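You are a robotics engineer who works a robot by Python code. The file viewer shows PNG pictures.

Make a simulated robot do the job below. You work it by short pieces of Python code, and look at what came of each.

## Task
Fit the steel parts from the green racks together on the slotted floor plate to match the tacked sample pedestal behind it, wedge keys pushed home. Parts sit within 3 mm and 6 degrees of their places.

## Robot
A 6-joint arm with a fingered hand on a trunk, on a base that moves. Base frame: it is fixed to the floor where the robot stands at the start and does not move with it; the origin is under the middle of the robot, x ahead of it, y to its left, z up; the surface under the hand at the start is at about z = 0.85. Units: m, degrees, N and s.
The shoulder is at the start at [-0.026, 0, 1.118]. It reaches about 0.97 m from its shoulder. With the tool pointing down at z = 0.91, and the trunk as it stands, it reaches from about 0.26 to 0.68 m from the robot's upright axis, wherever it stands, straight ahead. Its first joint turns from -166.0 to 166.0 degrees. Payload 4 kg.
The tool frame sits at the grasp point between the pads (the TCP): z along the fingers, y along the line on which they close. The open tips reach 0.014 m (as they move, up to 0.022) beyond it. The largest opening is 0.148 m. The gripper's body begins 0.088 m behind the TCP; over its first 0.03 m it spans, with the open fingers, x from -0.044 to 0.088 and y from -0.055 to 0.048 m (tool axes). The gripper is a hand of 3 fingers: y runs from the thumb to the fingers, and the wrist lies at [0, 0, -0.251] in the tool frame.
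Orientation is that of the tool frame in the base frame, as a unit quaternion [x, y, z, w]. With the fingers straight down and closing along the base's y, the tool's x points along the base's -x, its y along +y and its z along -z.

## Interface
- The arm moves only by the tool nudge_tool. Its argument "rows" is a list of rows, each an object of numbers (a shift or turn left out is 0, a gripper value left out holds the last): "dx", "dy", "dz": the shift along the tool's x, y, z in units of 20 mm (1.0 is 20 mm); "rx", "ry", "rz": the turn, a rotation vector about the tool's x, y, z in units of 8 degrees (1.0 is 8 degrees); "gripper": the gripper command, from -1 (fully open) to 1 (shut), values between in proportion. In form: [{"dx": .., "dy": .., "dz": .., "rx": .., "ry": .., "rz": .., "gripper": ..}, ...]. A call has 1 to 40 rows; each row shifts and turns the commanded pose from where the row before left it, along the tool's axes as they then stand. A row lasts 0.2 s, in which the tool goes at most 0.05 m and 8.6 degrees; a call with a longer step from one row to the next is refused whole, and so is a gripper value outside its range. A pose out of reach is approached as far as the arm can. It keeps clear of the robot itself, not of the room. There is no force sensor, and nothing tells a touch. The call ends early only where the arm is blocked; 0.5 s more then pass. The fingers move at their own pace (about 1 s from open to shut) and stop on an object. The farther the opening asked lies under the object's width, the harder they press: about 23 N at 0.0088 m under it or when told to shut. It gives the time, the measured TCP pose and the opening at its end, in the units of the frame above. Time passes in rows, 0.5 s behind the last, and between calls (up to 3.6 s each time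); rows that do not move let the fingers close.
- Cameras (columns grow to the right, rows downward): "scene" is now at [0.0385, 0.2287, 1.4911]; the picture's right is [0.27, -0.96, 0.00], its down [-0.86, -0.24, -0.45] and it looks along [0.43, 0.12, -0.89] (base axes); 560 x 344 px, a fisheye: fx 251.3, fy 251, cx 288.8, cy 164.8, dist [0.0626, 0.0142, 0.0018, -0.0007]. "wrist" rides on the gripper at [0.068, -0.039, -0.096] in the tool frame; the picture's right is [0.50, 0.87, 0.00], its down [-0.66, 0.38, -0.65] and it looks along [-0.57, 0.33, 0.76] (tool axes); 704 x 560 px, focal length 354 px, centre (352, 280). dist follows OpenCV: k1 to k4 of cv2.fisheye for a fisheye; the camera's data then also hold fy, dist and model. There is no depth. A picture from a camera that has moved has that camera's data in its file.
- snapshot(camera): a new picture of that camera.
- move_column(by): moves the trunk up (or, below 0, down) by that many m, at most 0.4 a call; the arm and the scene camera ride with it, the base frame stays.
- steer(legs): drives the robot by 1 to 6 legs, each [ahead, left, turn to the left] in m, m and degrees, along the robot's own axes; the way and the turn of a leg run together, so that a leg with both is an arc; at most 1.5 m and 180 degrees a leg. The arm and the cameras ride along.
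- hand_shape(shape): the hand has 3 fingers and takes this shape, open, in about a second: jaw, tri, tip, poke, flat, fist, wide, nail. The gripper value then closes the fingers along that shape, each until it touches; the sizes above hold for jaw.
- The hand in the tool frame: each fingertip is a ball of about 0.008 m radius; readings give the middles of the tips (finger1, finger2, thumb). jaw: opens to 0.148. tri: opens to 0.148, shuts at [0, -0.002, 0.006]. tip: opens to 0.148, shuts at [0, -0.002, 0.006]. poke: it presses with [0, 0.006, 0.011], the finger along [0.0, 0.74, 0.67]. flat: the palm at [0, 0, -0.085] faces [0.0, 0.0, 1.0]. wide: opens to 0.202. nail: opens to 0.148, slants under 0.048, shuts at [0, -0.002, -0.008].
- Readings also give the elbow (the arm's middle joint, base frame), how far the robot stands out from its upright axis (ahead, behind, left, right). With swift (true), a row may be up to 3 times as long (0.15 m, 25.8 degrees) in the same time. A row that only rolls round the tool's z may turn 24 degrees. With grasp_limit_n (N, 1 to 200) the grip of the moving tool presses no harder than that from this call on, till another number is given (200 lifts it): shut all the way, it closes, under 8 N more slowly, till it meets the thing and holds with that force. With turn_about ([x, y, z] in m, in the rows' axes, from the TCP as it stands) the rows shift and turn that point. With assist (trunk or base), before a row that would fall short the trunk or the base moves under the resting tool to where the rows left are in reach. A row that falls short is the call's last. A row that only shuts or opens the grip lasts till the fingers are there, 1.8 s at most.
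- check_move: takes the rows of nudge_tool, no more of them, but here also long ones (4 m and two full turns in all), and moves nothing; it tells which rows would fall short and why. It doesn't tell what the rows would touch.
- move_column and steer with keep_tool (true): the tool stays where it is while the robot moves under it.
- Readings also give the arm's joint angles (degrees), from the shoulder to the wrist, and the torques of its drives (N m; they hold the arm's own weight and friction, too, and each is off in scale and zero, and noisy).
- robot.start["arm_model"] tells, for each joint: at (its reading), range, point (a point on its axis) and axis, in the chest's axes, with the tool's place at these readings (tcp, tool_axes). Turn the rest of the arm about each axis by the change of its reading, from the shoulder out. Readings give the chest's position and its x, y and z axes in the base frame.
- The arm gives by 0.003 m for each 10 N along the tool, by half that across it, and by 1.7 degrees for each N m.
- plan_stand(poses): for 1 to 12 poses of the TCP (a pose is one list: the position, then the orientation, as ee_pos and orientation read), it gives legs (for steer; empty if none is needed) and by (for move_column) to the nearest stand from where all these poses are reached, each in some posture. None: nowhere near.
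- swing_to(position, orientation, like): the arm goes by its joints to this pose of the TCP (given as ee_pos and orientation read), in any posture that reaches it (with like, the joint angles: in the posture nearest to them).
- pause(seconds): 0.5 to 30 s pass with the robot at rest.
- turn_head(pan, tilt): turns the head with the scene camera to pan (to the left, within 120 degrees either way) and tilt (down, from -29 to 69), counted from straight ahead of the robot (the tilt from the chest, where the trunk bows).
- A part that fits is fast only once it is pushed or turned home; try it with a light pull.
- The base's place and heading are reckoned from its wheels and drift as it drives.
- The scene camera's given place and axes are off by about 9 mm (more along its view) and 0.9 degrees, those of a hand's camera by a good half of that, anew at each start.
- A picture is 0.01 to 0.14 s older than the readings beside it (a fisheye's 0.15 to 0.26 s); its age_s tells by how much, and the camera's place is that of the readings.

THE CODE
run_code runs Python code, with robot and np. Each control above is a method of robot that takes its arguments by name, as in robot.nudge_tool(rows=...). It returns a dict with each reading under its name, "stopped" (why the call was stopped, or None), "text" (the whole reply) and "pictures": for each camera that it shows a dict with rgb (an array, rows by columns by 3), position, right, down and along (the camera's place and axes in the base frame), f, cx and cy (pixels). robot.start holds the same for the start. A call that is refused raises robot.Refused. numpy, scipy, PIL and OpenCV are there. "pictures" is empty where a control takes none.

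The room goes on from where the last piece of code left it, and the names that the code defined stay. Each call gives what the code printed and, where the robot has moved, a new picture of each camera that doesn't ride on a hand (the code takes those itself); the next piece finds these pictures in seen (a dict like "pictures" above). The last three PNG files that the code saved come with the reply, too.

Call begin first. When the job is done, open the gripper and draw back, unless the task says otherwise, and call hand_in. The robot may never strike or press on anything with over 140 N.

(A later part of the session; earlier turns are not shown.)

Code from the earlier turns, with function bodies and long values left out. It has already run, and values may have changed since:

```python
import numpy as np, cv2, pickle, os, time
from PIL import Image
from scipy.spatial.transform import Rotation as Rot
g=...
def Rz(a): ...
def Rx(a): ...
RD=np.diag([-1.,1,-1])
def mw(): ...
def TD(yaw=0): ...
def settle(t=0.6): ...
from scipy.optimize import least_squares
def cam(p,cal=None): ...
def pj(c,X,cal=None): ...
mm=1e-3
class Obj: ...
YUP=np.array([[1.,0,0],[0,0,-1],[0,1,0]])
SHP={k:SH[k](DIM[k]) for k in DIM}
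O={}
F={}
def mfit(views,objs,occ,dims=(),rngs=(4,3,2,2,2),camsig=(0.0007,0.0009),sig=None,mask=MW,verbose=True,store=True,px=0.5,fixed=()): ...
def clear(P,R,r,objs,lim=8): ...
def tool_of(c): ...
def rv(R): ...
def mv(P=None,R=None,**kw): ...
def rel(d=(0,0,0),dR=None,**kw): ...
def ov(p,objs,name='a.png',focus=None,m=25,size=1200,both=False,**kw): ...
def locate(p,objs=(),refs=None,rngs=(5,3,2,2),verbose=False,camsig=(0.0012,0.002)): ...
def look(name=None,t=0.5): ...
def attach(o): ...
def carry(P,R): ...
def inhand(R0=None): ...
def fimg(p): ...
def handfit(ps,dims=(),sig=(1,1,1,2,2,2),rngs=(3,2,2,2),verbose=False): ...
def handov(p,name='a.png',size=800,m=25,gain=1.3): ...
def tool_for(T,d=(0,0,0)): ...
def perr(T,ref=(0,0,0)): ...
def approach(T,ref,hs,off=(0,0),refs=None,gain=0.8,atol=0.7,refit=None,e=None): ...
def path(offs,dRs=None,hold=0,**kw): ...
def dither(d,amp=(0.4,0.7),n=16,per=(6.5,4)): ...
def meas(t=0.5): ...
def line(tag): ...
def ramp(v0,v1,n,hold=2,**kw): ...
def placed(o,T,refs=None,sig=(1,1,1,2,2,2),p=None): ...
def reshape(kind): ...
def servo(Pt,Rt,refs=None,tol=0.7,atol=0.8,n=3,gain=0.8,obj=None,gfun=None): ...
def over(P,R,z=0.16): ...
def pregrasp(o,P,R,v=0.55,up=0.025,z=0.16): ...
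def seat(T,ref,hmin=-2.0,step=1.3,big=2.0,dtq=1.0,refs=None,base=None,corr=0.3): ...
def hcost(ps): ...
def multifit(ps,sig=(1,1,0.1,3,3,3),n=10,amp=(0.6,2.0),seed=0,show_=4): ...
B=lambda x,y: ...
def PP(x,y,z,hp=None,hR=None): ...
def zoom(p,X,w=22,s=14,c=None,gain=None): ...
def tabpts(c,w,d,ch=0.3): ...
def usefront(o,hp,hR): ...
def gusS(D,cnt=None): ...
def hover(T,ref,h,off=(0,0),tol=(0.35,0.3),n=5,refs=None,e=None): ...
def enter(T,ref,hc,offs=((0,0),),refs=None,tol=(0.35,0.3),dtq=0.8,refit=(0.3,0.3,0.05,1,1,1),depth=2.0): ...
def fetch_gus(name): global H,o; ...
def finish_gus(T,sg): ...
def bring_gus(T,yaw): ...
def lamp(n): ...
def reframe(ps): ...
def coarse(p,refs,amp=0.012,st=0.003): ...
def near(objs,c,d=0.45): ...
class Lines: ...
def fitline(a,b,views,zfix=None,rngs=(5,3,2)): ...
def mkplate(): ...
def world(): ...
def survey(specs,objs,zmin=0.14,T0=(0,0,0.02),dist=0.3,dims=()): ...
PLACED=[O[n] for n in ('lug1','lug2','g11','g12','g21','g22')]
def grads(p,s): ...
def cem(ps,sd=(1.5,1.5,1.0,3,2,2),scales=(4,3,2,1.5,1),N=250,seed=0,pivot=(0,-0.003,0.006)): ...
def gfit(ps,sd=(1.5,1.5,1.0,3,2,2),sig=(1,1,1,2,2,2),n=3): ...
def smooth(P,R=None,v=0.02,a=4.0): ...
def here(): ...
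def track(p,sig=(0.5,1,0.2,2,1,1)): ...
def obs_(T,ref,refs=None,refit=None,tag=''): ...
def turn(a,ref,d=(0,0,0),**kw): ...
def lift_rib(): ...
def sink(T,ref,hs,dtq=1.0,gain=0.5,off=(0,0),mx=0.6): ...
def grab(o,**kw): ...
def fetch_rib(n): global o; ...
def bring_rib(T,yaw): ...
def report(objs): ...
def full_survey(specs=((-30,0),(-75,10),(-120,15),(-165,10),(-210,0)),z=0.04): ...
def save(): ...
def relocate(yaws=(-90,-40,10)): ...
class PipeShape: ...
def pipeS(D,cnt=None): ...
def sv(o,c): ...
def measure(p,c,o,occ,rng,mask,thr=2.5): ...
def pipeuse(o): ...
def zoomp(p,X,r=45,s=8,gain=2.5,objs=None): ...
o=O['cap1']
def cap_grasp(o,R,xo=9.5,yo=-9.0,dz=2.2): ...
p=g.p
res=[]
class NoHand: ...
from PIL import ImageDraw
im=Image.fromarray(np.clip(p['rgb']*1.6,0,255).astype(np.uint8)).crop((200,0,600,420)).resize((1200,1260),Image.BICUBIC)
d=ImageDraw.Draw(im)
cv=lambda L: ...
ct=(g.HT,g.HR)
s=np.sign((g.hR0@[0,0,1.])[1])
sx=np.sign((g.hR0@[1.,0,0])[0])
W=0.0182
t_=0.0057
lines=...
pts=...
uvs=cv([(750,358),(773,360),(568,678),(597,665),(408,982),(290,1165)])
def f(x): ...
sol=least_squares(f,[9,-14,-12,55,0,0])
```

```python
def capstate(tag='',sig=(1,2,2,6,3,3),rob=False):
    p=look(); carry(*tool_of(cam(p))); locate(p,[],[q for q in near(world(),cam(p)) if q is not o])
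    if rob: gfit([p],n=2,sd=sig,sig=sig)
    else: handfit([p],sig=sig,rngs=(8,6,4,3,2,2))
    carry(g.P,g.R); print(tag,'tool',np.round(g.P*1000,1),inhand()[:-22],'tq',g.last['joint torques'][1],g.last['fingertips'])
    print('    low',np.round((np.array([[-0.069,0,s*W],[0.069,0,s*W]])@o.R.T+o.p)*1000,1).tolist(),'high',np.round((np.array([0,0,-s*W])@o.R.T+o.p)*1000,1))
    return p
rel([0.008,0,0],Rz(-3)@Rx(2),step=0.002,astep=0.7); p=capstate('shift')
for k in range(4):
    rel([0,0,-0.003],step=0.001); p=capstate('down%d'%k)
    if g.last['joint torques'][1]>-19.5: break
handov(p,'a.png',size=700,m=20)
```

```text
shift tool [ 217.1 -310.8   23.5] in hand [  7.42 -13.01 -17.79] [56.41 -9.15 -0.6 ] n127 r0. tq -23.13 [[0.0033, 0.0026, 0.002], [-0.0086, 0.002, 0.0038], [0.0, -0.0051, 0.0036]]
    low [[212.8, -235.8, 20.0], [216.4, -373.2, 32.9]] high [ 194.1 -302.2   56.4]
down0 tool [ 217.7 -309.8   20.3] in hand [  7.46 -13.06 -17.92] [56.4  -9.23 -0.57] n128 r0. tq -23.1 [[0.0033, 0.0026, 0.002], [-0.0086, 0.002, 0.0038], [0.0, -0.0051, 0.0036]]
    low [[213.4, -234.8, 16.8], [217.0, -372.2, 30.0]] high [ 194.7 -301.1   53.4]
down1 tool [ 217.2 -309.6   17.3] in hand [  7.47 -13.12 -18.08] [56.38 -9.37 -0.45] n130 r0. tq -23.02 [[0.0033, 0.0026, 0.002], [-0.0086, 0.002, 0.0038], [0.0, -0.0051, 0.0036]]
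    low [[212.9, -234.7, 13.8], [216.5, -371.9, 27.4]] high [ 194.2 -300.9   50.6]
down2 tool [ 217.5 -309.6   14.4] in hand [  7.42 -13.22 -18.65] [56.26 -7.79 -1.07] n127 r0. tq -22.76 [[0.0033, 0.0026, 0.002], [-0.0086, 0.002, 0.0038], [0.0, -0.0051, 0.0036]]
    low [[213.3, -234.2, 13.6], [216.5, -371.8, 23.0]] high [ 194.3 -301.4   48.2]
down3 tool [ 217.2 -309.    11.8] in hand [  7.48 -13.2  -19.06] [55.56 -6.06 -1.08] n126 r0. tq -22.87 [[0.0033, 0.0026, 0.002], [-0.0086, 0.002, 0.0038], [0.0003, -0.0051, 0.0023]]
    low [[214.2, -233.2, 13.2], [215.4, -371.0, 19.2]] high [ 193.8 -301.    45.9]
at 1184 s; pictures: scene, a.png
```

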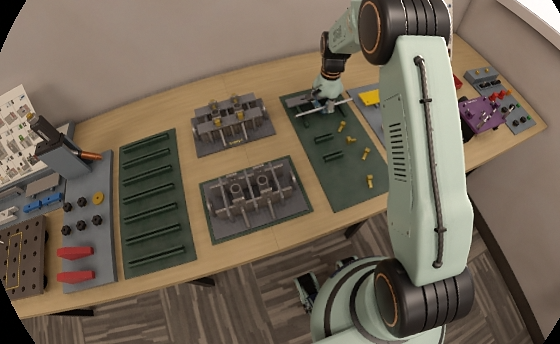

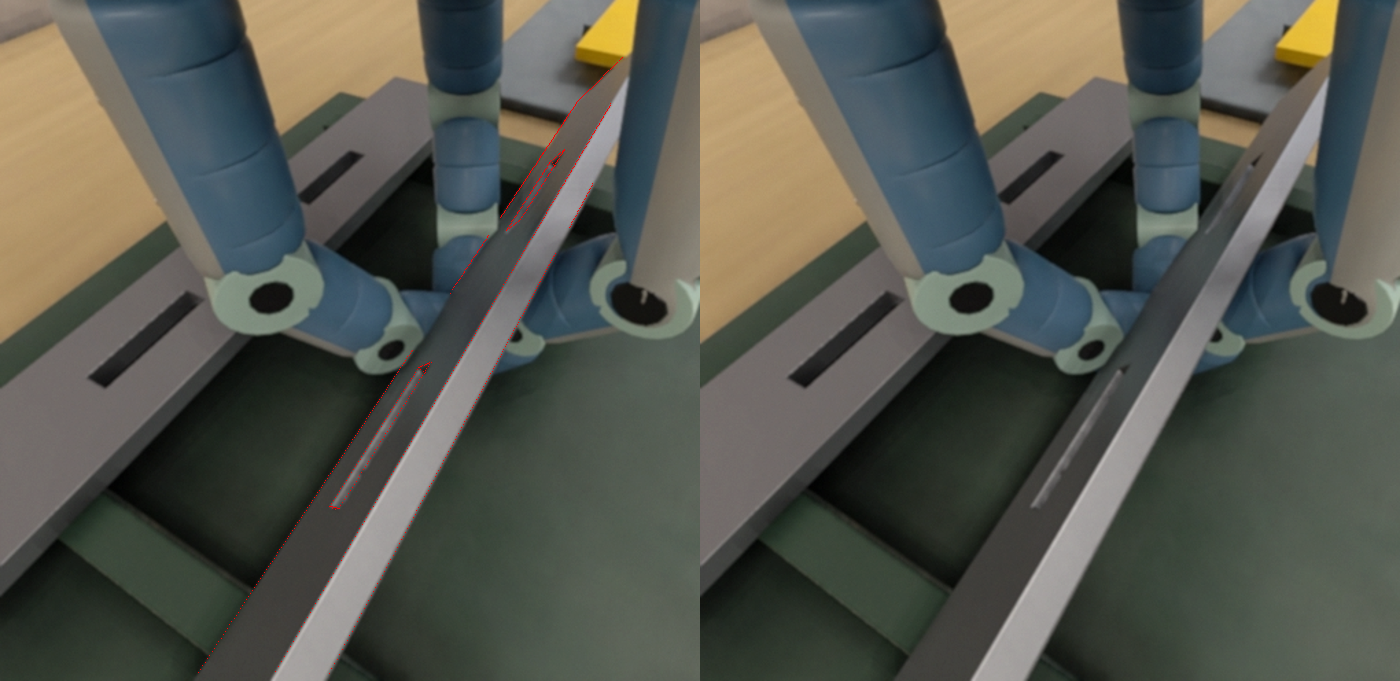

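```python
rel([0,0,0.0008],Rx(-1.5),step=0.001,astep=0.7)
ims=[]
for v0,v1 in ((0.98,0.88),(0.88,0.80),(0.80,0.72)):
    ramp(v0,v1,5); p=capstate('v=%.2f'%v1,sig=(1,3,3,8,3,3),rob=True); ims.append(cv2.resize(handov(p,None,size=700,m=20),(1000,480)))
Image.fromarray(np.vstack(ims)).save('a.png')
```

```text
106.3 in hand [  7.94 -14.32 -12.93] [53.18 -0.84 -1.48] n144 r0.16 sd [0.14 0.16 0.39]
98.9 in hand [  5.35 -14.42 -13.35] [53.28 -0.82 -1.48] n134 r0.15 sd [0.32 0.2  0.51]
v=0.88 tool [ 216.3 -309.2   13.9] in hand [  7.94 -14.32 -12.93] [53.18 -0.84 -1.48] n144 r0. tq -19.06 [[0.0113, 0.0063, 0.0056], [-0.0113, 0.0069, 0.0067], [-0.0006, -0.0136, 0.0061]]
    low [[215.1, -231.8, 13.2], [211.8, -369.8, 11.7]] high [ 191.2 -300.6   41.2]
101.2 in hand [  7.99 -14.67 -13.1 ] [49.97 -0.78 -1.93] n141 r0.19 sd [0.17 0.15 0.38]
101.1 in hand [  7.96 -14.64 -13.03] [49.96 -0.81 -1.91] n142 r0.18 sd [0.16 0.15 0.38]
v=0.80 tool [ 216.9 -309.3   13.4] in hand [  7.99 -14.67 -13.1 ] [49.97 -0.78 -1.93] n141 r0. tq -19.47 [[0.0138, 0.0083, 0.006], [-0.0134, 0.0077, 0.0063], [-0.0005, -0.0153, 0.0058]]
    low [[215.7, -231.7, 13.8], [213.3, -369.7, 11.8]] high [ 190.6 -300.7   40.3]
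100.5 in hand [  9.   -15.92 -12.78] [46.53 -0.79 -1.87] n139 r0.22 sd [0.57 0.16 0.41]
99.6 in hand [  9.15 -15.94 -12.81] [46.55 -0.81 -1.86] n140 r0.22 sd [0.6  0.16 0.41]
v=0.72 tool [ 216.5 -309.3   14.1] in hand [  9.   -15.92 -12.78] [46.53 -0.79 -1.87] n140 r0. tq -19.19 [[0.0143, 0.0092, 0.0062], [-0.0163, 0.0088, 0.0058], [0.0, -0.0188, 0.0064]]
    low [[215.0, -230.7, 14.8], [212.4, -368.6, 13.0]] high [ 188.3 -299.5   39.9]
at 1192 s; pictures: scene, a.png
```

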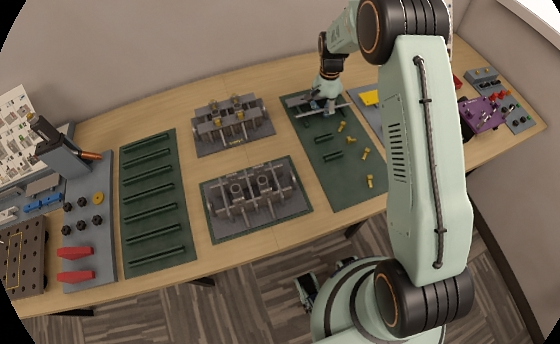

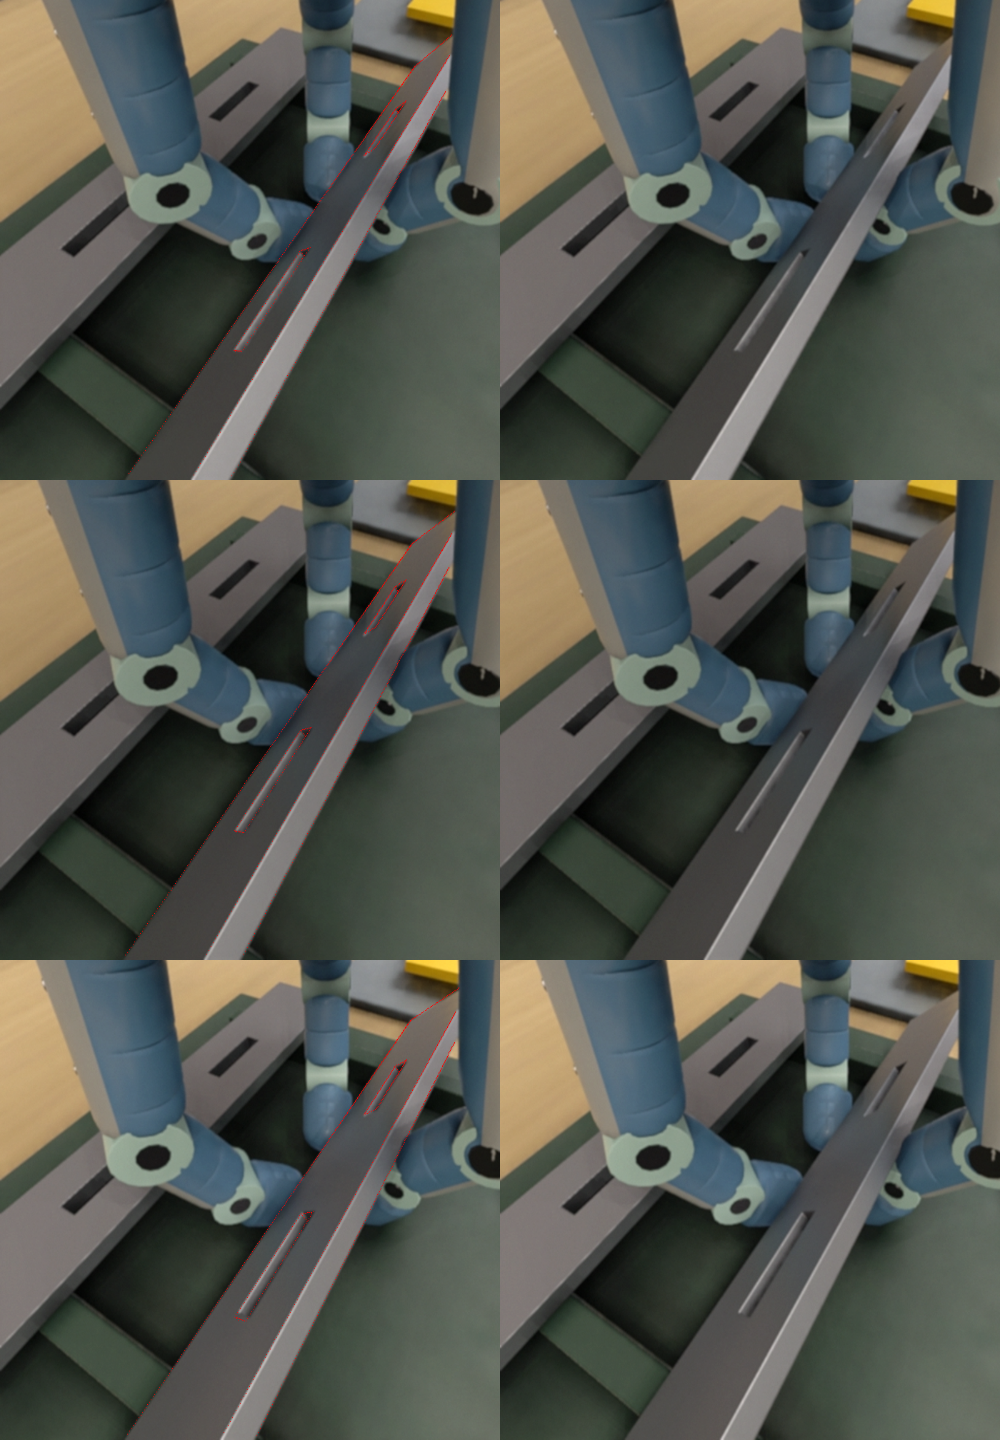

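```python
def pre_roll(da):
    low=g.hp+g.hR@np.array([0,0,s*W]); dR=Rx(-da); g.hp=low+dR@(g.hp-low); g.hR=dR@g.hR
ims=[]
for v0,v1 in ((0.72,0.60),(0.60,0.48),(0.48,0.36)):
    ramp(v0,v1,6); pre_roll(5); p=capstate('v=%.2f'%v1,sig=(1,3,2,8,1,2),rob=True); ims.append(cv2.resize(handov(p,None,size=700,m=20),(1000,480)))
Image.fromarray(np.vstack(ims)).save('a.png')
```

```text
96.8 in hand [  8.8  -16.58 -11.45] [41.7  -0.64 -1.92] n144 r0.25 sd [0.34 0.14 0.39]
96.8 in hand [  8.77 -16.57 -11.4 ] [41.69 -0.65 -1.91] n146 r0.25 sd [0.34 0.14 0.39]
v=0.60 tool [ 215.8 -310.2   14.6] in hand [  8.8  -16.58 -11.45] [41.7  -0.64 -1.92] n144 r0. tq -19.37 [[0.019, 0.0107, 0.0055], [-0.0205, 0.0126, 0.0055], [0.0001, -0.0232, 0.0059]]
    low [[214.8, -231.8, 15.1], [212.0, -369.7, 13.2]] high [ 185.9 -300.5   38. ]
143.8 in hand [ 6.26 -8.99 -0.73] [12.46 -0.84 -1.19] n179 r0.15 sd [0.19 0.1  0.24]
143.6 in hand [ 6.27 -9.   -0.76] [12.49 -0.84 -1.19] n179 r0.16 sd [0.18 0.1  0.25]
v=0.48 tool [ 216.4 -309.5   14.8] in hand [ 6.26 -8.99 -0.73] [12.46 -0.84 -1.19] n179 r0. tq -18.46 [[0.0245, 0.014, 0.0053], [-0.0246, 0.0134, 0.006], [0.0003, -0.0293, 0.0076]]
    low [[227.6, -234.3, 11.9], [223.5, -372.3, 11.9]] high [ 189.9 -302.3   19.3]
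137.0 in hand [ 6.   -7.57  2.18] [ 0.11 -0.76 -1.28] n166 r0.18 sd [0.16 0.08 0.19]
137.0 in hand [ 5.99 -7.56  2.19] [ 0.09 -0.76 -1.28] n166 r0.18 sd [0.16 0.08 0.19]
v=0.36 tool [ 216.5 -309.4   12.9] in hand [ 6.   -7.57  2.18] [ 0.11 -0.76 -1.28] n166 r0. tq -20.59 [[0.0244, 0.0151, 0.0053], [-0.0249, 0.0162, 0.0048], [0.0001, -0.0307, 0.005]]
    low [[229.5, -234.6, 10.9], [225.4, -372.5, 11.0]] high [ 191.1 -302.5   10.5]
at 1200 s; pictures: scene, a.png
```

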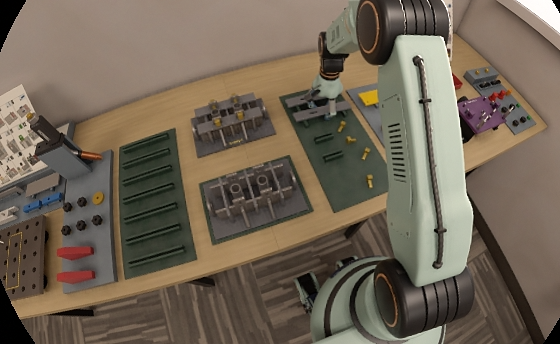

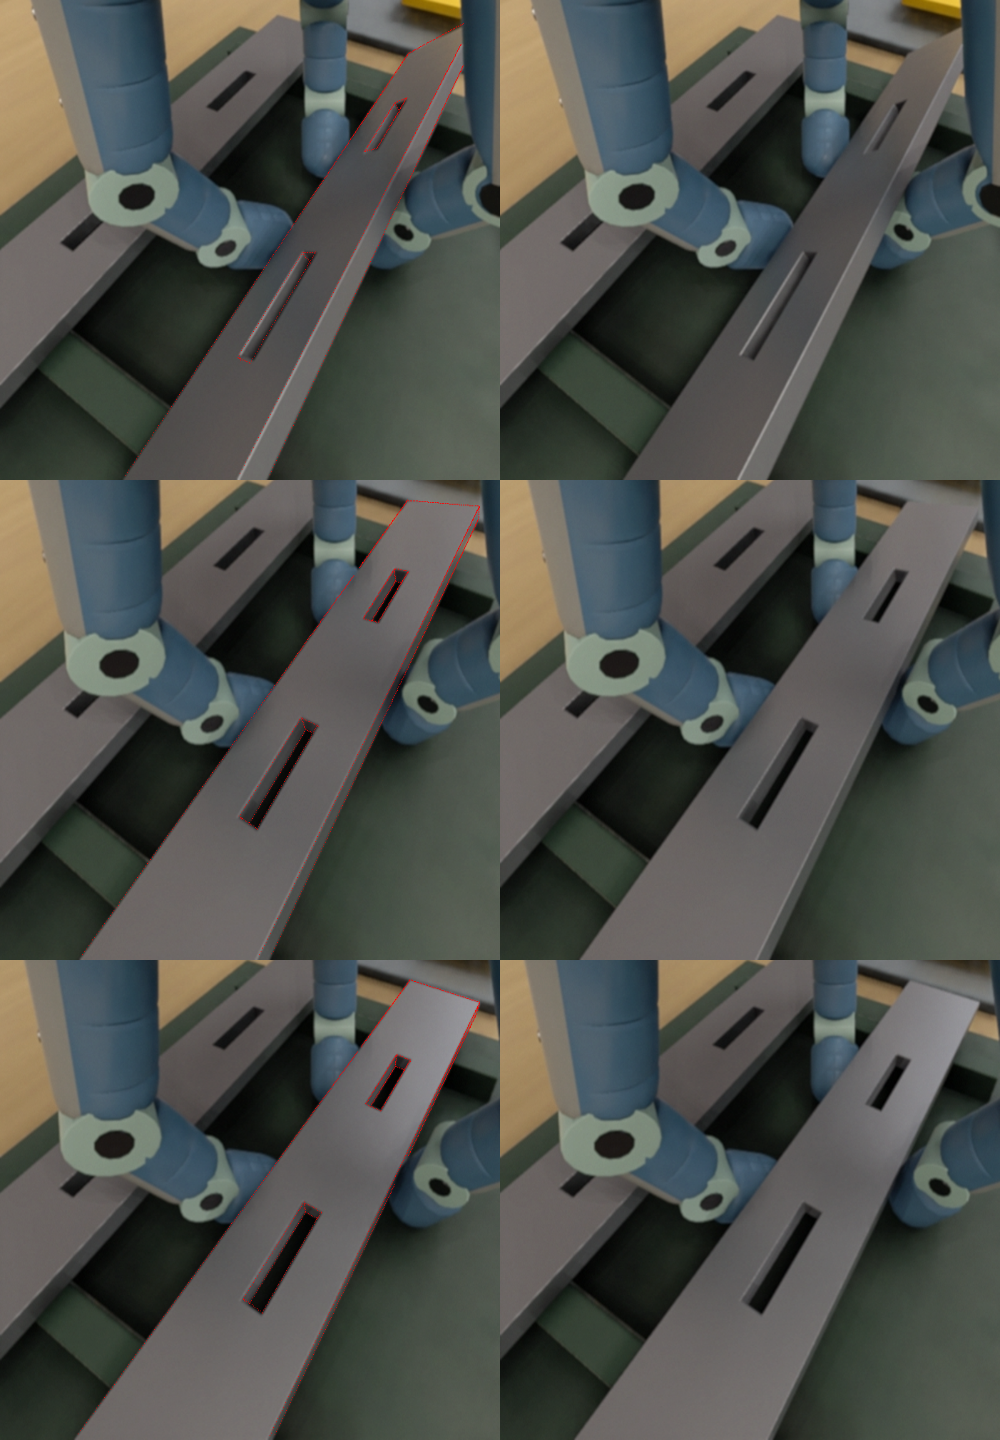

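```python
ramp(0.36,0.08,7); p=capstate('open',sig=(1,1,1,1,1,1)); g.held=None
def flatfit(o,p,z,sig=(1,1,0.1,0.05,0.05,1)):
    x=o.R[:,0]; o.R=Rz(np.degrees(np.arctan2(x[1],x[0])))@YUP; o.p[2]=z; o.sig=sig; p['keep']=True; p['sig']=(1e-6,1e-6)
    mfit([p],[o],near(world(),cam(p)),verbose=True); del p['sig']; p['keep']=False
flatfit(o,p,0.0114)
yaw=np.degrees(np.arctan2(o.R[1,0],o.R[0,0])); R=TD(yaw); P=cap_grasp(o,R,9.5,-9.3,1.4); print(yaw,P,g.P)
rel([0,0,P[2]-g.P[2]],step=0.002); mv(P,R,step=0.002,astep=1)
p=servo(P,R,refs=[q for q in near(world(),cam(p))],tol=0.45,n=4)
g.hR0=g.R.T@o.R; attach(o); g.hpre=g.hp.copy(); print(np.round(g.hpre*1000,2))
r=ramp(0.08,0.30,8); print(r['gripper_width'],r['fingertips'])
r=ramp(0.30,0.40,3); print(r['gripper_width'],r['fingertips'])
p=capstate('grip',sig=(1,1,1,1,1,1)); a=handov(p,'a.png',size=700,m=20)
```

```text
open tool [ 216.2 -310.6   14.4] in hand [ 6.28 -7.64  2.93] [ 0.54 -0.5  -1.42] n165 r0. tq -18.53 [[0.037, 0.0212, 0.0059], [-0.0385, 0.0218, 0.0059], [0.0003, -0.0423, 0.0062]]
    low [[229.2, -235.5, 11.5], [225.0, -373.4, 11.7]] high [ 190.7 -303.3   11.3]
n 164 med 0.16
cap1 [ 208.9 -303.9   11.5] rot [-0. -0.  0.] sd [0.03 0.12 0.08] [0.04 0.05 0.03] 164 0.16

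-91.72108961764148 [ 0.2179 -0.3137  0.0189] [ 0.2162 -0.3106  0.0144]
 servo 0 [-0.9 -0.6 -2.4] [-0.11  0.56 -0.02] cam shift [-0.8  0.6 -0.8]
 servo 1 [-0.4  0.8  0.3] [-0.07  0.29  0.01] cam shift [ 0.2 -0.6 -1.2]
 servo 2 [0.6 0.5 0.2] [-0.06  0.32  0.02] cam shift [ 0.4  1.3 -0.4]
 servo 3 [ 0.2 -0.5 -0.7] [-0.05  0.38  0.02] cam shift [-0.6  0.1  0.1]
 servo 4 [ 0.  -0.8 -0.3] [-0.1   0.58 -0.01] cam shift [-0.9  0.3 -0.4]
[ 8.67 -9.33  7.6 ]
0.0504 [[0.0293, 0.0169, 0.0063], [-0.029, 0.018, 0.0055], [0.0, -0.0342, 0.0062]]
0.0461 [[0.022, 0.0141, 0.0043], [-0.0217, 0.0146, 0.0046], [-0.0001, -0.0332, 0.0055]]
grip tool [ 217.3 -314.2   19.6] in hand [ 9.11 -9.22  7.15] [-0.76 -0.03 -0.32] n155 r0. tq -21.47 [[0.022, 0.0141, 0.0043], [-0.0225, 0.0136, 0.0047], [-0.0001, -0.0332, 0.0055]]
    low [[228.2, -236.3, 12.4], [224.8, -374.2, 12.6]] high [ 190.1 -304.4   12.3]
at 1214 s; pictures: scene, a.png
```

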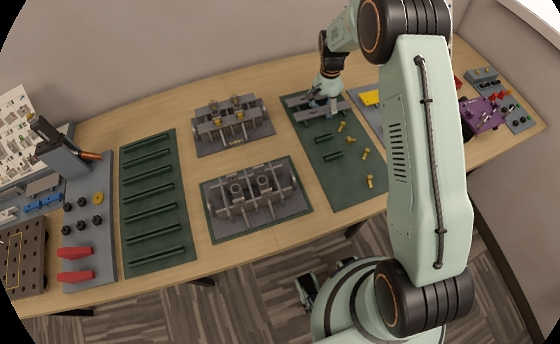

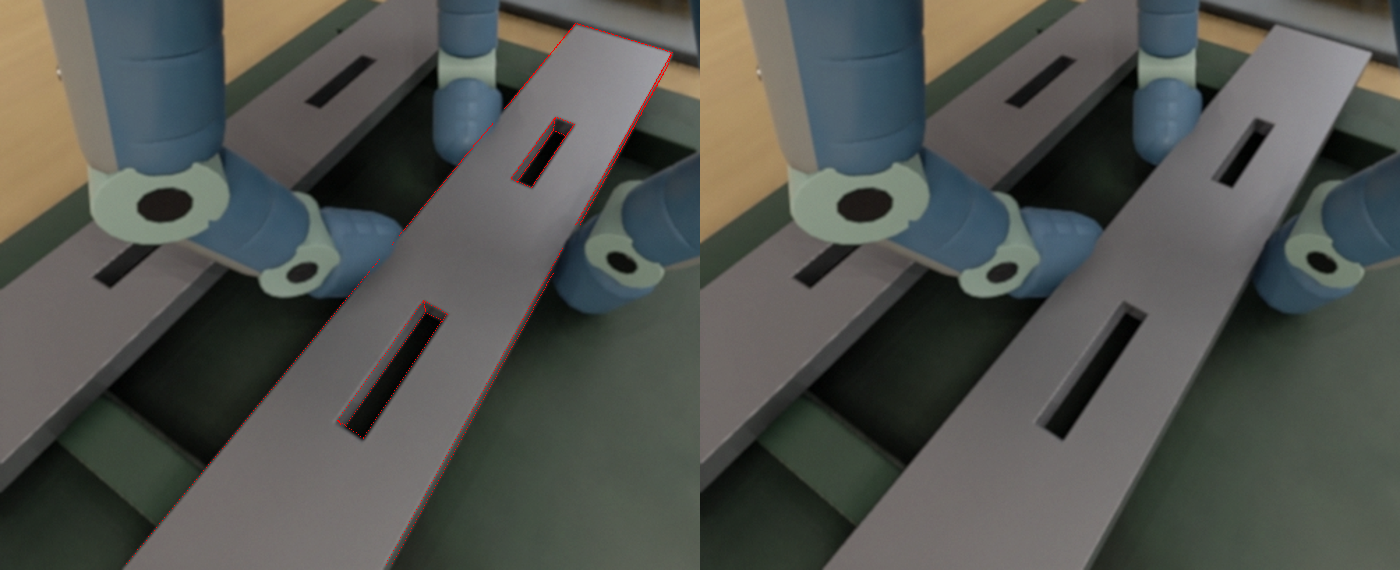

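```python
rel([0,0,0.004],step=0.001); p=capstate('lift',sig=(1,1,1,2,2,2))
settle(8); p=capstate('8s',sig=(1,1,1,2,2,2))
path([(0,0,0),(2,0,0),(0,2,1),(-2,0,0),(0,-2,1),(0,0,0)]); settle(8); p=capstate('16s',sig=(1,1,1,2,2,2))
handov(p,'a.png',size=700,m=20)
```

```text
lift tool [ 218.1 -314.5   21.2] in hand [ 8.97 -9.37  8.22] [-0.65 -1.03  0.07] n155 r0. tq -22.83 [[0.0234, 0.0141, 0.0057], [-0.0227, 0.0139, 0.0049], [-0.0001, -0.0337, 0.0057]]
    low [[229.5, -236.9, 11.7], [225.1, -374.8, 14.4]] high [ 190.9 -304.7   12.8]
8s tool [ 218.  -314.6   21.3] in hand [ 8.97 -9.37  8.25] [-0.65 -1.    0.1 ] n156 r0. tq -22.84 [[0.0234, 0.0141, 0.0057], [-0.0227, 0.0139, 0.0049], [-0.0001, -0.0337, 0.0057]]
    low [[229.4, -237.0, 11.8], [224.9, -374.9, 14.5]] high [ 190.7 -304.8   12.9]
16s tool [ 218.4 -312.3   21.6] in hand [ 8.88 -9.41  8.4 ] [-0.43 -1.31  0.12] n155 r0. tq -22.77 [[0.0234, 0.0141, 0.0057], [-0.0227, 0.0139, 0.0049], [-0.0001, -0.0332, 0.005]]
    low [[229.7, -234.7, 11.7], [225.4, -372.6, 14.8]] high [ 191.2 -302.6   13.1]
at 1234 s; pictures: scene, a.png
```

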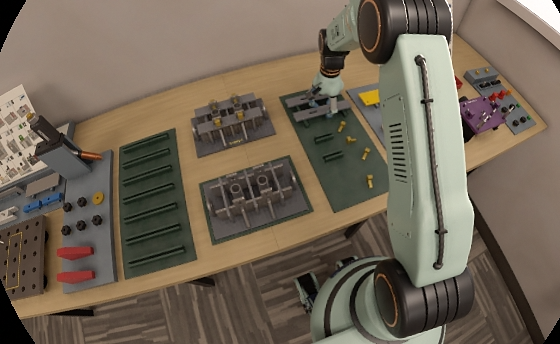

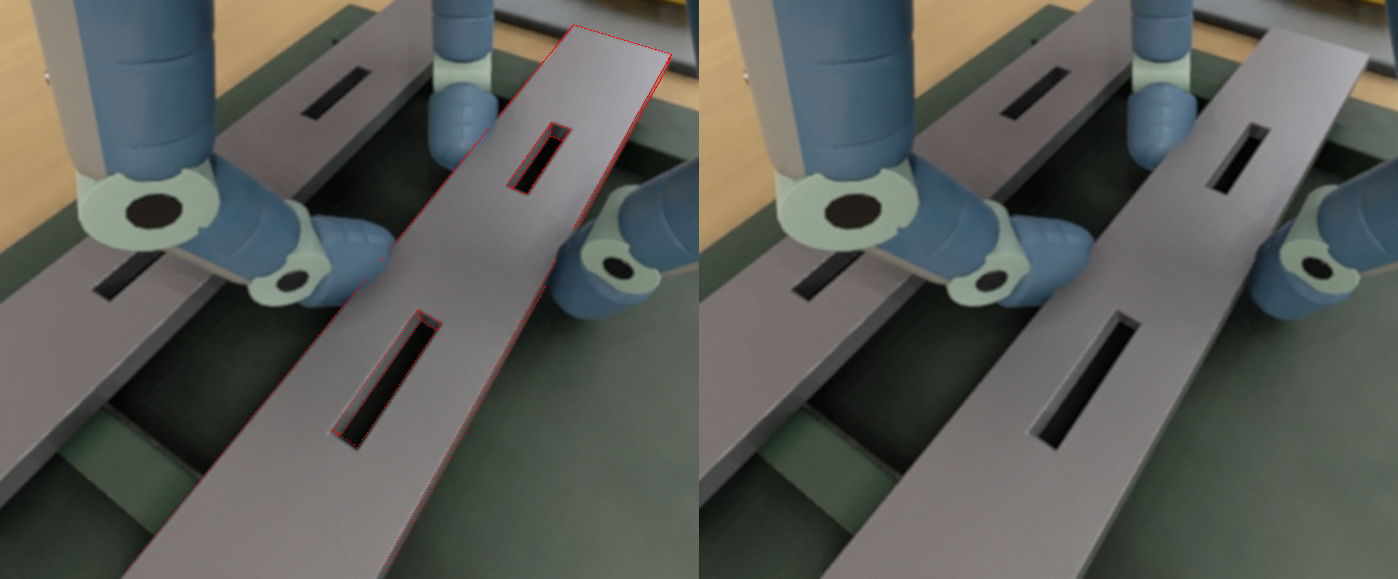

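```python
rel([0,0,0.008],step=0.0015); p=capstate('lift',sig=(1,1,1,2,2,2))
path([(0,0,0),(3,0,0),(0,3,1),(-3,0,0),(0,-3,1),(0,0,0)]); p=capstate('wiggle',sig=(1,1,1,2,2,2))
settle(10); p=capstate('10s',sig=(1,1,1,2,2,2))
handov(p,'a.png',size=700,m=20)
```

```text
lift tool [ 218.7 -312.6   30. ] in hand [ 9.03 -9.47  8.34] [-0.01 -1.85  0.14] n161 r0. tq -22.67 [[0.0234, 0.0141, 0.0057], [-0.0227, 0.0139, 0.0049], [-0.0001, -0.0332, 0.005]]
    low [[230.0, -235.0, 19.2], [225.5, -372.8, 23.9]] high [ 191.4 -302.7   21.6]
wiggle tool [ 218.2 -312.6   29.6] in hand [ 9.06 -9.48  8.37] [-0.03 -1.91  0.12] n162 r0. tq -22.62 [[0.0234, 0.0141, 0.0057], [-0.0227, 0.0139, 0.0049], [-0.0001, -0.0332, 0.005]]
    low [[229.5, -234.9, 18.6], [225.0, -372.8, 23.6]] high [ 190.9 -302.7   21.2]
10s tool [ 218.2 -312.6   29.6] in hand [ 9.05 -9.48  8.41] [-0.04 -1.96  0.12] n163 r0. tq -22.81 [[0.0234, 0.0141, 0.0057], [-0.0227, 0.0139, 0.0049], [-0.0001, -0.0332, 0.005]]
    low [[229.5, -234.9, 18.5], [225.0, -372.8, 23.6]] high [ 190.9 -302.7   21.2]
at 1248 s; pictures: scene, a.png
```

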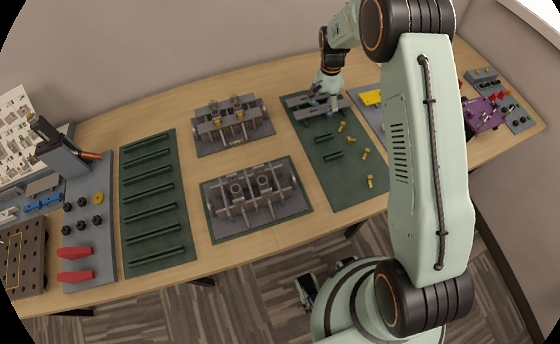

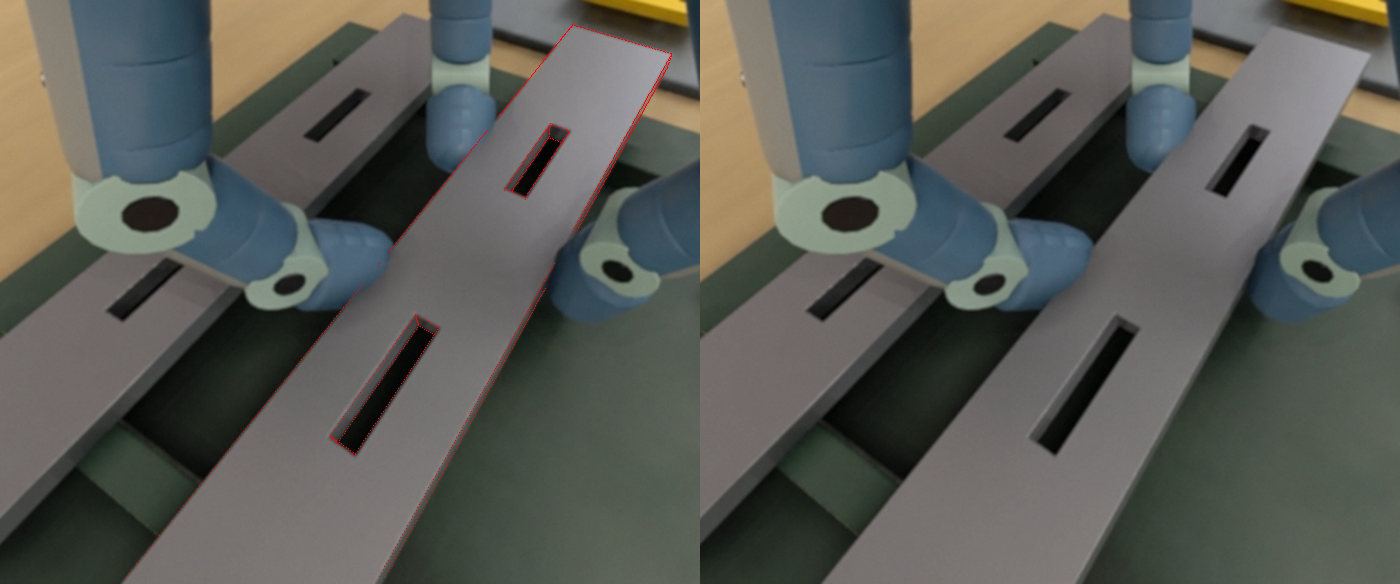

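```python
def capT(web,R0):
    yaw=np.degrees(np.arctan2(web.R[1,0],web.R[0,0]))+90
    T=Obj('cap',SHP['cap'],web.p*[1,1,0]+[0,0,0.060],Rz(yaw)@R0); T.kind='cap'; return T
T=capT(O['webA'],Rz(-90)@YUP); ref=(0,0,0); g.refit=(0.5,0.5,0.3,1,1,0.7)
P=here(); smooth([P[0],P[1],0.14],v=0.015)
Pt,Rt=tool_for(T,(0,0,68)); print(Pt,rv(Rt@RD.T))
smooth(Pt,Rt,v=0.02); e,a=obs_(T,ref,tag='high')
e,a=approach(T,ref,[45,35],e=e,atol=0.5)
def slots(): print('  slots',[np.round(perr(T,(x,0,0))[0],2).tolist() for x in (-35,35)])
slots()
ov(g.p,[o]+PLACED,focus=[o],m=10,size=1300,gain=1.5)
```

```text
[ 0.0443 -0.0091  0.1362] [  2.0445   1.2286 -89.7747]
high err [-0.33  0.49 69.57] ang [-0.81  0.81  0.12] s-c [ 0.8 -2.3  1.1] tq [-14.11, -7.43] in hand [ 9.16 -9.7   8.72] [ 0.88 -2.7   0.04] n152 r0.
h=45.0 err [-0.08 -0.05 44.04] ang [-0.98  0.44  0.08] s-c [ 0.7 -2.5  0.4] tq [-15.08, -7.0] in hand [ 9.14 -9.62  8.96] [ 0.51 -2.87  0.05] n160 r0.
h=35.0 err [ 0.04 -0.63 35.24] ang [ 0.14 -0.21 -0.17] s-c [ 0.7 -3.2  0.7] tq [-14.72, -6.97] in hand [ 9.12 -9.63  9.07] [ 0.5  -2.96  0.07] n152 r0.
  slots [[0.13, -0.63, 35.32], [-0.06, -0.63, 35.17]]
at 1260 s; pictures: scene, a.png
```

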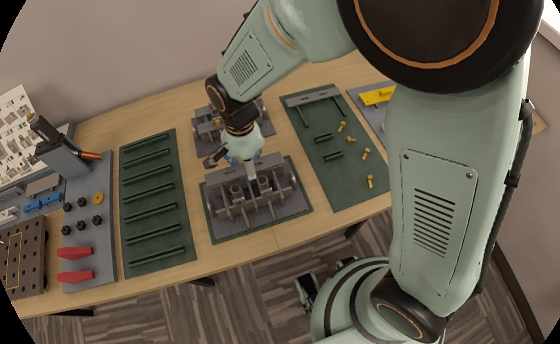

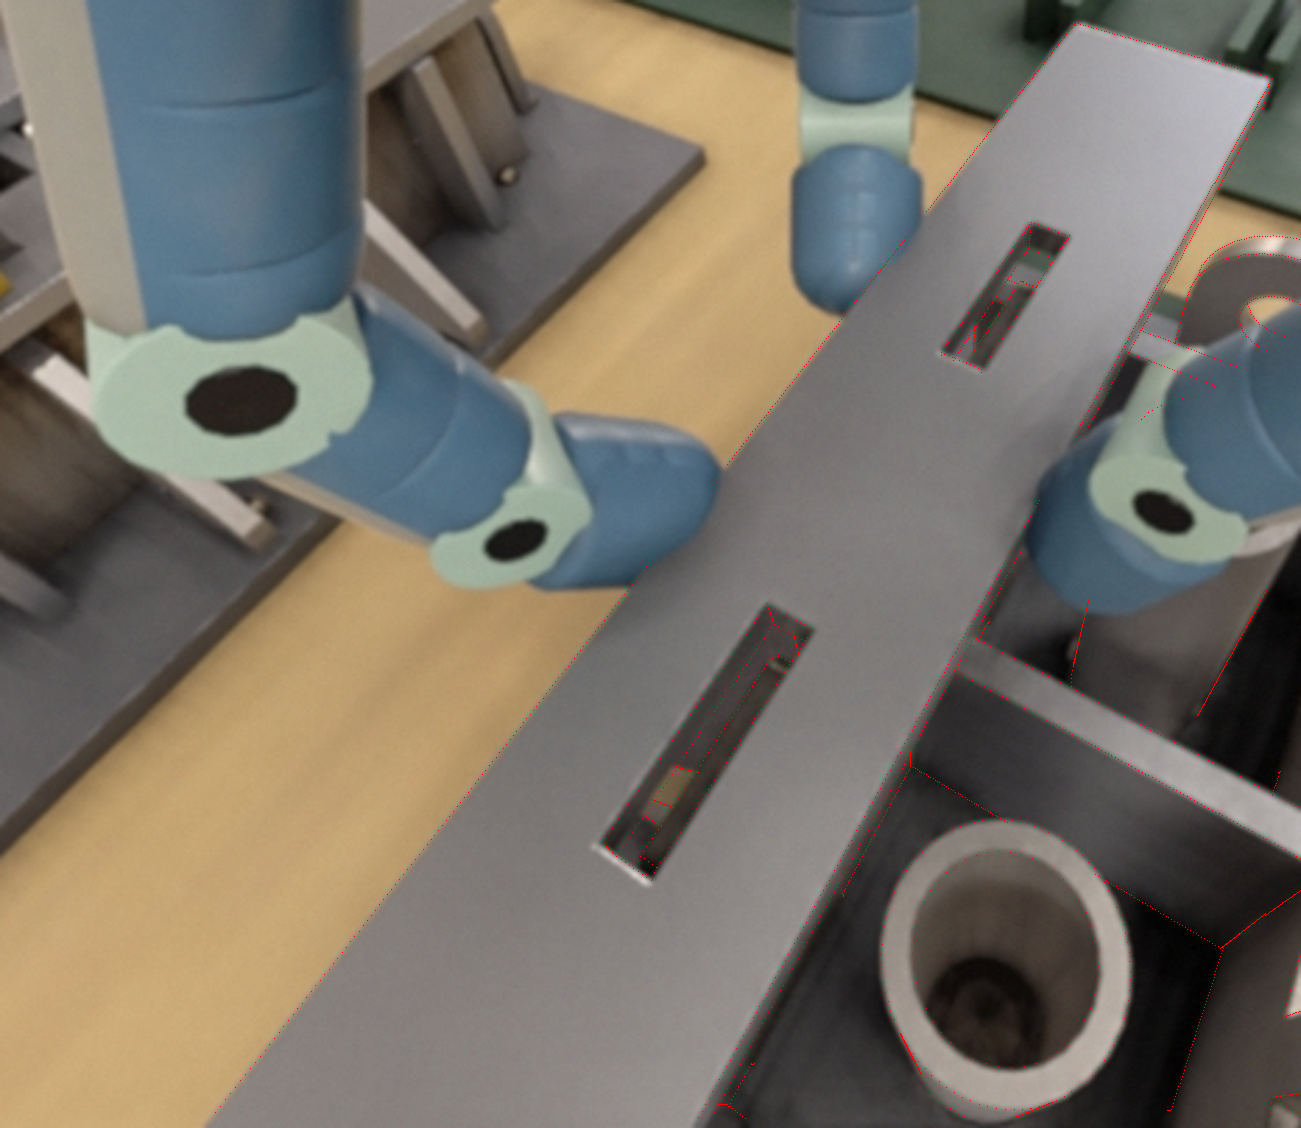

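```python
e=hover(T,ref,31.6,tol=(0.25,0.9),e=e,n=4); slots()
g.h=e[2]
ok,e=sink(T,ref,[30.3,29.0,27.7,26.2],dtq=0.8,gain=0.4,mx=0.3); slots()
ov(g.p,[o]+PLACED,focus=[o],m=10,size=1300,gain=1.5)
```

```text
hover err [ 0.59  0.38 32.22] ang [ 0.1  -0.39 -0.18] s-c [ 1.2 -2.6  1.1] tq [-15.0, -6.72] in hand [ 9.11 -9.59  9.18] [ 0.32 -3.04  0.08] n159 r0.
hover err [ 0.58  0.34 32.09] ang [ 0.07 -0.47 -0.19] s-c [ 1.6 -2.3  1. ] tq [-14.88, -6.81] in hand [ 9.1  -9.57  9.22] [ 0.23 -3.05  0.09] n157 r0.
hover err [-0.61 -0.19 32.1 ] ang [ 0.06 -0.37 -0.21] s-c [ 0.8 -2.6  1.1] tq [-14.8, -6.87] in hand [ 9.07 -9.58  9.25] [ 0.34 -3.06  0.1 ] n157 r0.
hover err [ 0.13 -0.25 32.2 ] ang [ 0.07 -0.43 -0.21] s-c [ 1.1 -2.8  1.2] tq [-14.89, -6.94] in hand [ 9.1  -9.58  9.24] [ 0.28 -3.06  0.09] n155 r0.
  slots [[0.24, -0.25, 32.22], [0.02, -0.25, 32.19]]
sink 30.3 err [ 0.28 -0.16 30.03] ang [ 0.04 -0.31 -0.18] s-c [ 1.4 -2.8  0.9] tq [-14.97, -6.82] in hand [ 9.1  -9.58  9.27] [ 0.36 -3.05  0.09] n155 r0.
sink 29.0 err [-0.05  0.1  28.42] ang [ 0.04 -0.17 -0.18] s-c [ 1.2 -2.6  0.6] tq [-15.15, -6.71] in hand [ 9.07 -9.59  9.26] [ 0.49 -3.06  0.1 ] n147 r0.
sink 27.7 err [ 0.16  0.21 26.87] ang [ 0.02 -0.13 -0.14] s-c [ 1.4 -2.5  0.3] tq [-15.2, -6.65] in hand [ 9.08 -9.59  9.27] [ 0.49 -3.09  0.09] n144 r0.
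sink 26.2 err [ 0.28  0.23 25.89] ang [ 0.04 -0.   -0.13] s-c [ 1.5 -2.4  0.8] tq [-15.26, -6.83] in hand [ 9.08 -9.59  9.23] [ 0.63 -3.05  0.09] n141 r0.
  slots [[0.34, 0.23, 25.88], [0.22, 0.23, 25.9]]
at 1268 s; pictures: scene, a.png
```

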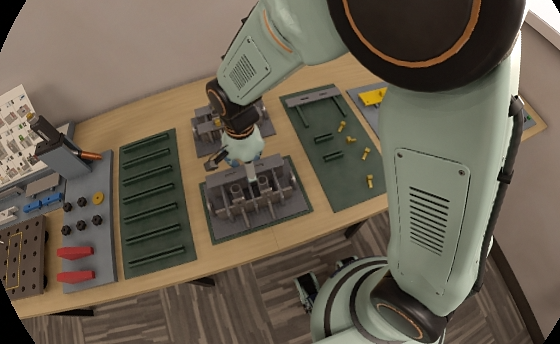

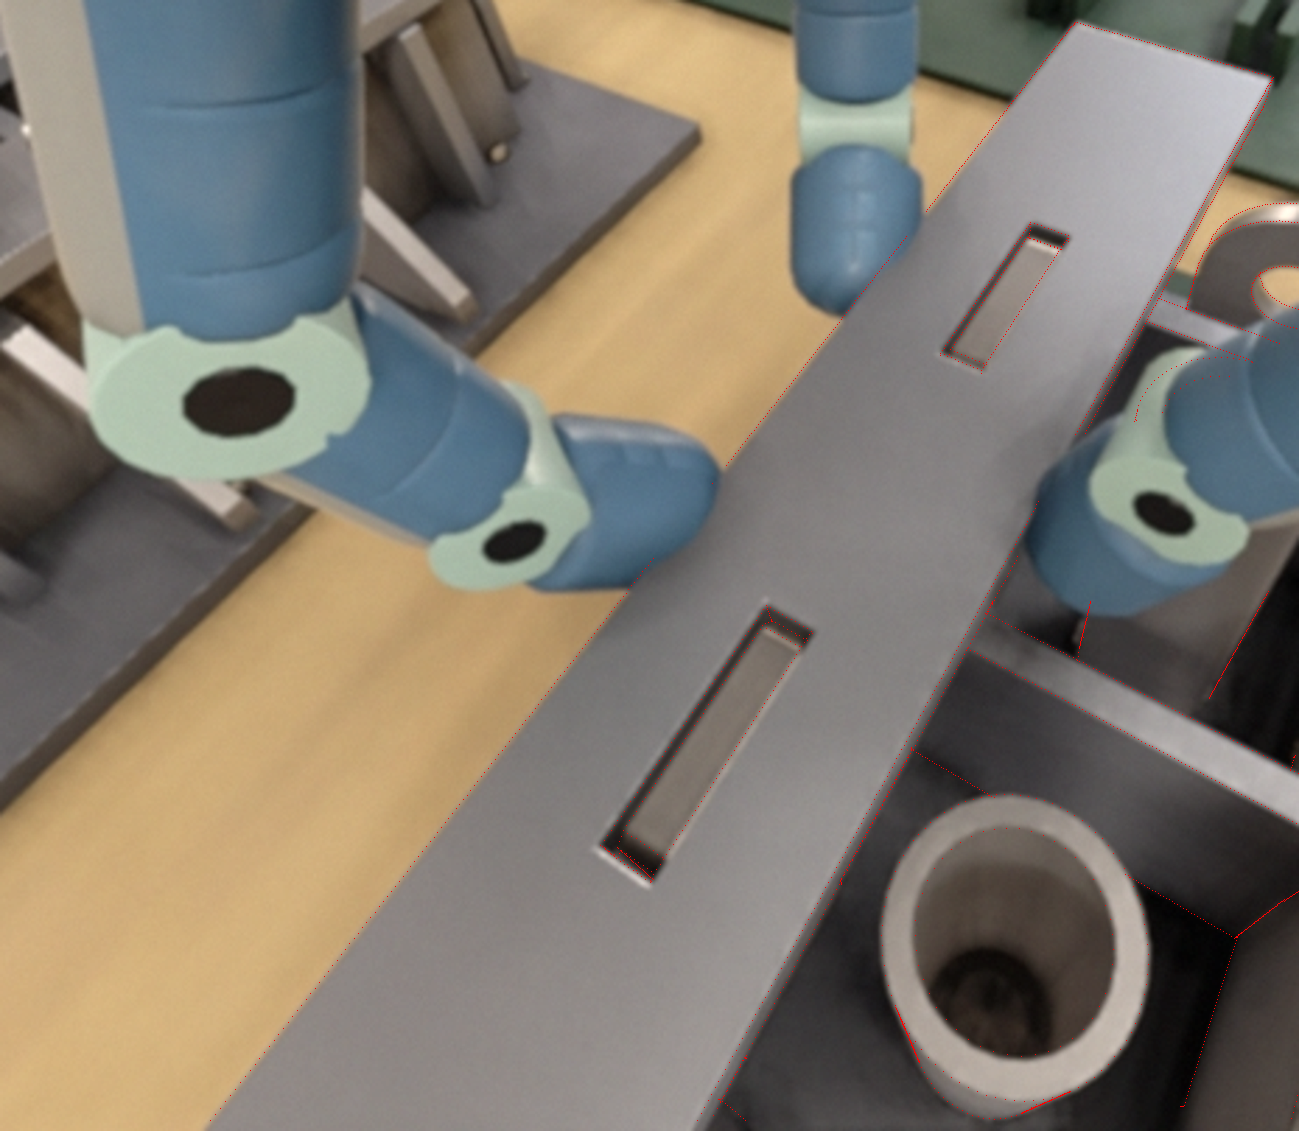

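```python
ok,e=sink(T,ref,[23.5,20.5,17.5,14.5,11.5,8.5,6,4],dtq=0.9,gain=0.3,mx=0.3); slots()
print(clear(g.P,g.R,(0.027,0.027,0.0335),PLACED,8), g.last['fingertips'])
ov(g.p,[o]+PLACED,focus=[o],m=10,size=1300,gain=1.5)
```

```text
sink 23.5 err [-0.44  0.09 22.71] ang [-0.13 -0.38 -0.19] s-c [ 0.8 -2.6  0.6] tq [-15.36, -6.49] in hand [ 9.25 -9.55  9.49] [ 0.29 -3.26  0.1 ] n128 r0.
sink 20.5 err [-0.13  0.23 19.46] ang [-0.23 -0.49 -0.2 ] s-c [ 1.  -2.5  0.4] tq [-15.46, -6.52] in hand [ 9.26 -9.53  9.58] [ 0.17 -3.35  0.11] n127 r0.
sink 17.5 err [-0.19 -0.99 16.8 ] ang [-0.16 -0.68 -0.15] s-c [ 0.8 -3.1  1. ] tq [-15.12, -6.6] in hand [ 8.72 -9.48  9.75] [-0.02 -3.28  0.05] n118 r0.
sink 14.5 err [ 0.3  -0.3  13.92] ang [-0.23 -0.82 -0.19] s-c [ 1.3 -2.5  1.2] tq [-15.28, -6.72] in hand [ 8.49 -9.46  9.89] [-0.16 -3.31  0.11] n112 r0.
sink 11.5 err [ 0.56 -0.35 10.28] ang [-0.23 -0.95 -0.18] s-c [ 1.6 -2.5  0.7] tq [-15.71, -6.56] in hand [ 8.43 -9.44  9.95] [-0.3  -3.29  0.1 ] n114 r0.
sink 8.5 err [ 0.06 -0.33  7.36] ang [-0.27 -1.11 -0.21] s-c [ 1.3 -2.6  0.7] tq [-15.35, -6.44] in hand [ 8.43 -9.43  9.94] [-0.43 -3.35  0.1 ] n118 r0.
sink 6.0 err [ 0.24 -0.36  4.77] ang [-0.29 -1.14 -0.23] s-c [ 1.5 -2.8  0.6] tq [-15.85, -6.36] in hand [ 8.48 -9.44  9.93] [-0.47 -3.36  0.11] n111 r0.
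sink 4.0 err [-0.13  0.36  3.39] ang [-0.47 -0.91 -0.26] s-c [ 1.2 -2.4  1. ] tq [-15.17, -6.68] in hand [ 8.73 -9.49  9.72] [-0.26 -3.51  0.22] n116 r0.
  slots [[-0.0, 0.36, 3.05], [-0.26, 0.36, 3.74]]
{'rib3': (np.float64(0.4), 'th', 0), 'pipe1': (np.float64(3.5), 'th', 7)} [[0.0229, 0.0135, 0.0051], [-0.0227, 0.0139, 0.0049], [0.0006, -0.0323, 0.006]]
at 1277 s; pictures: scene, a.png
```

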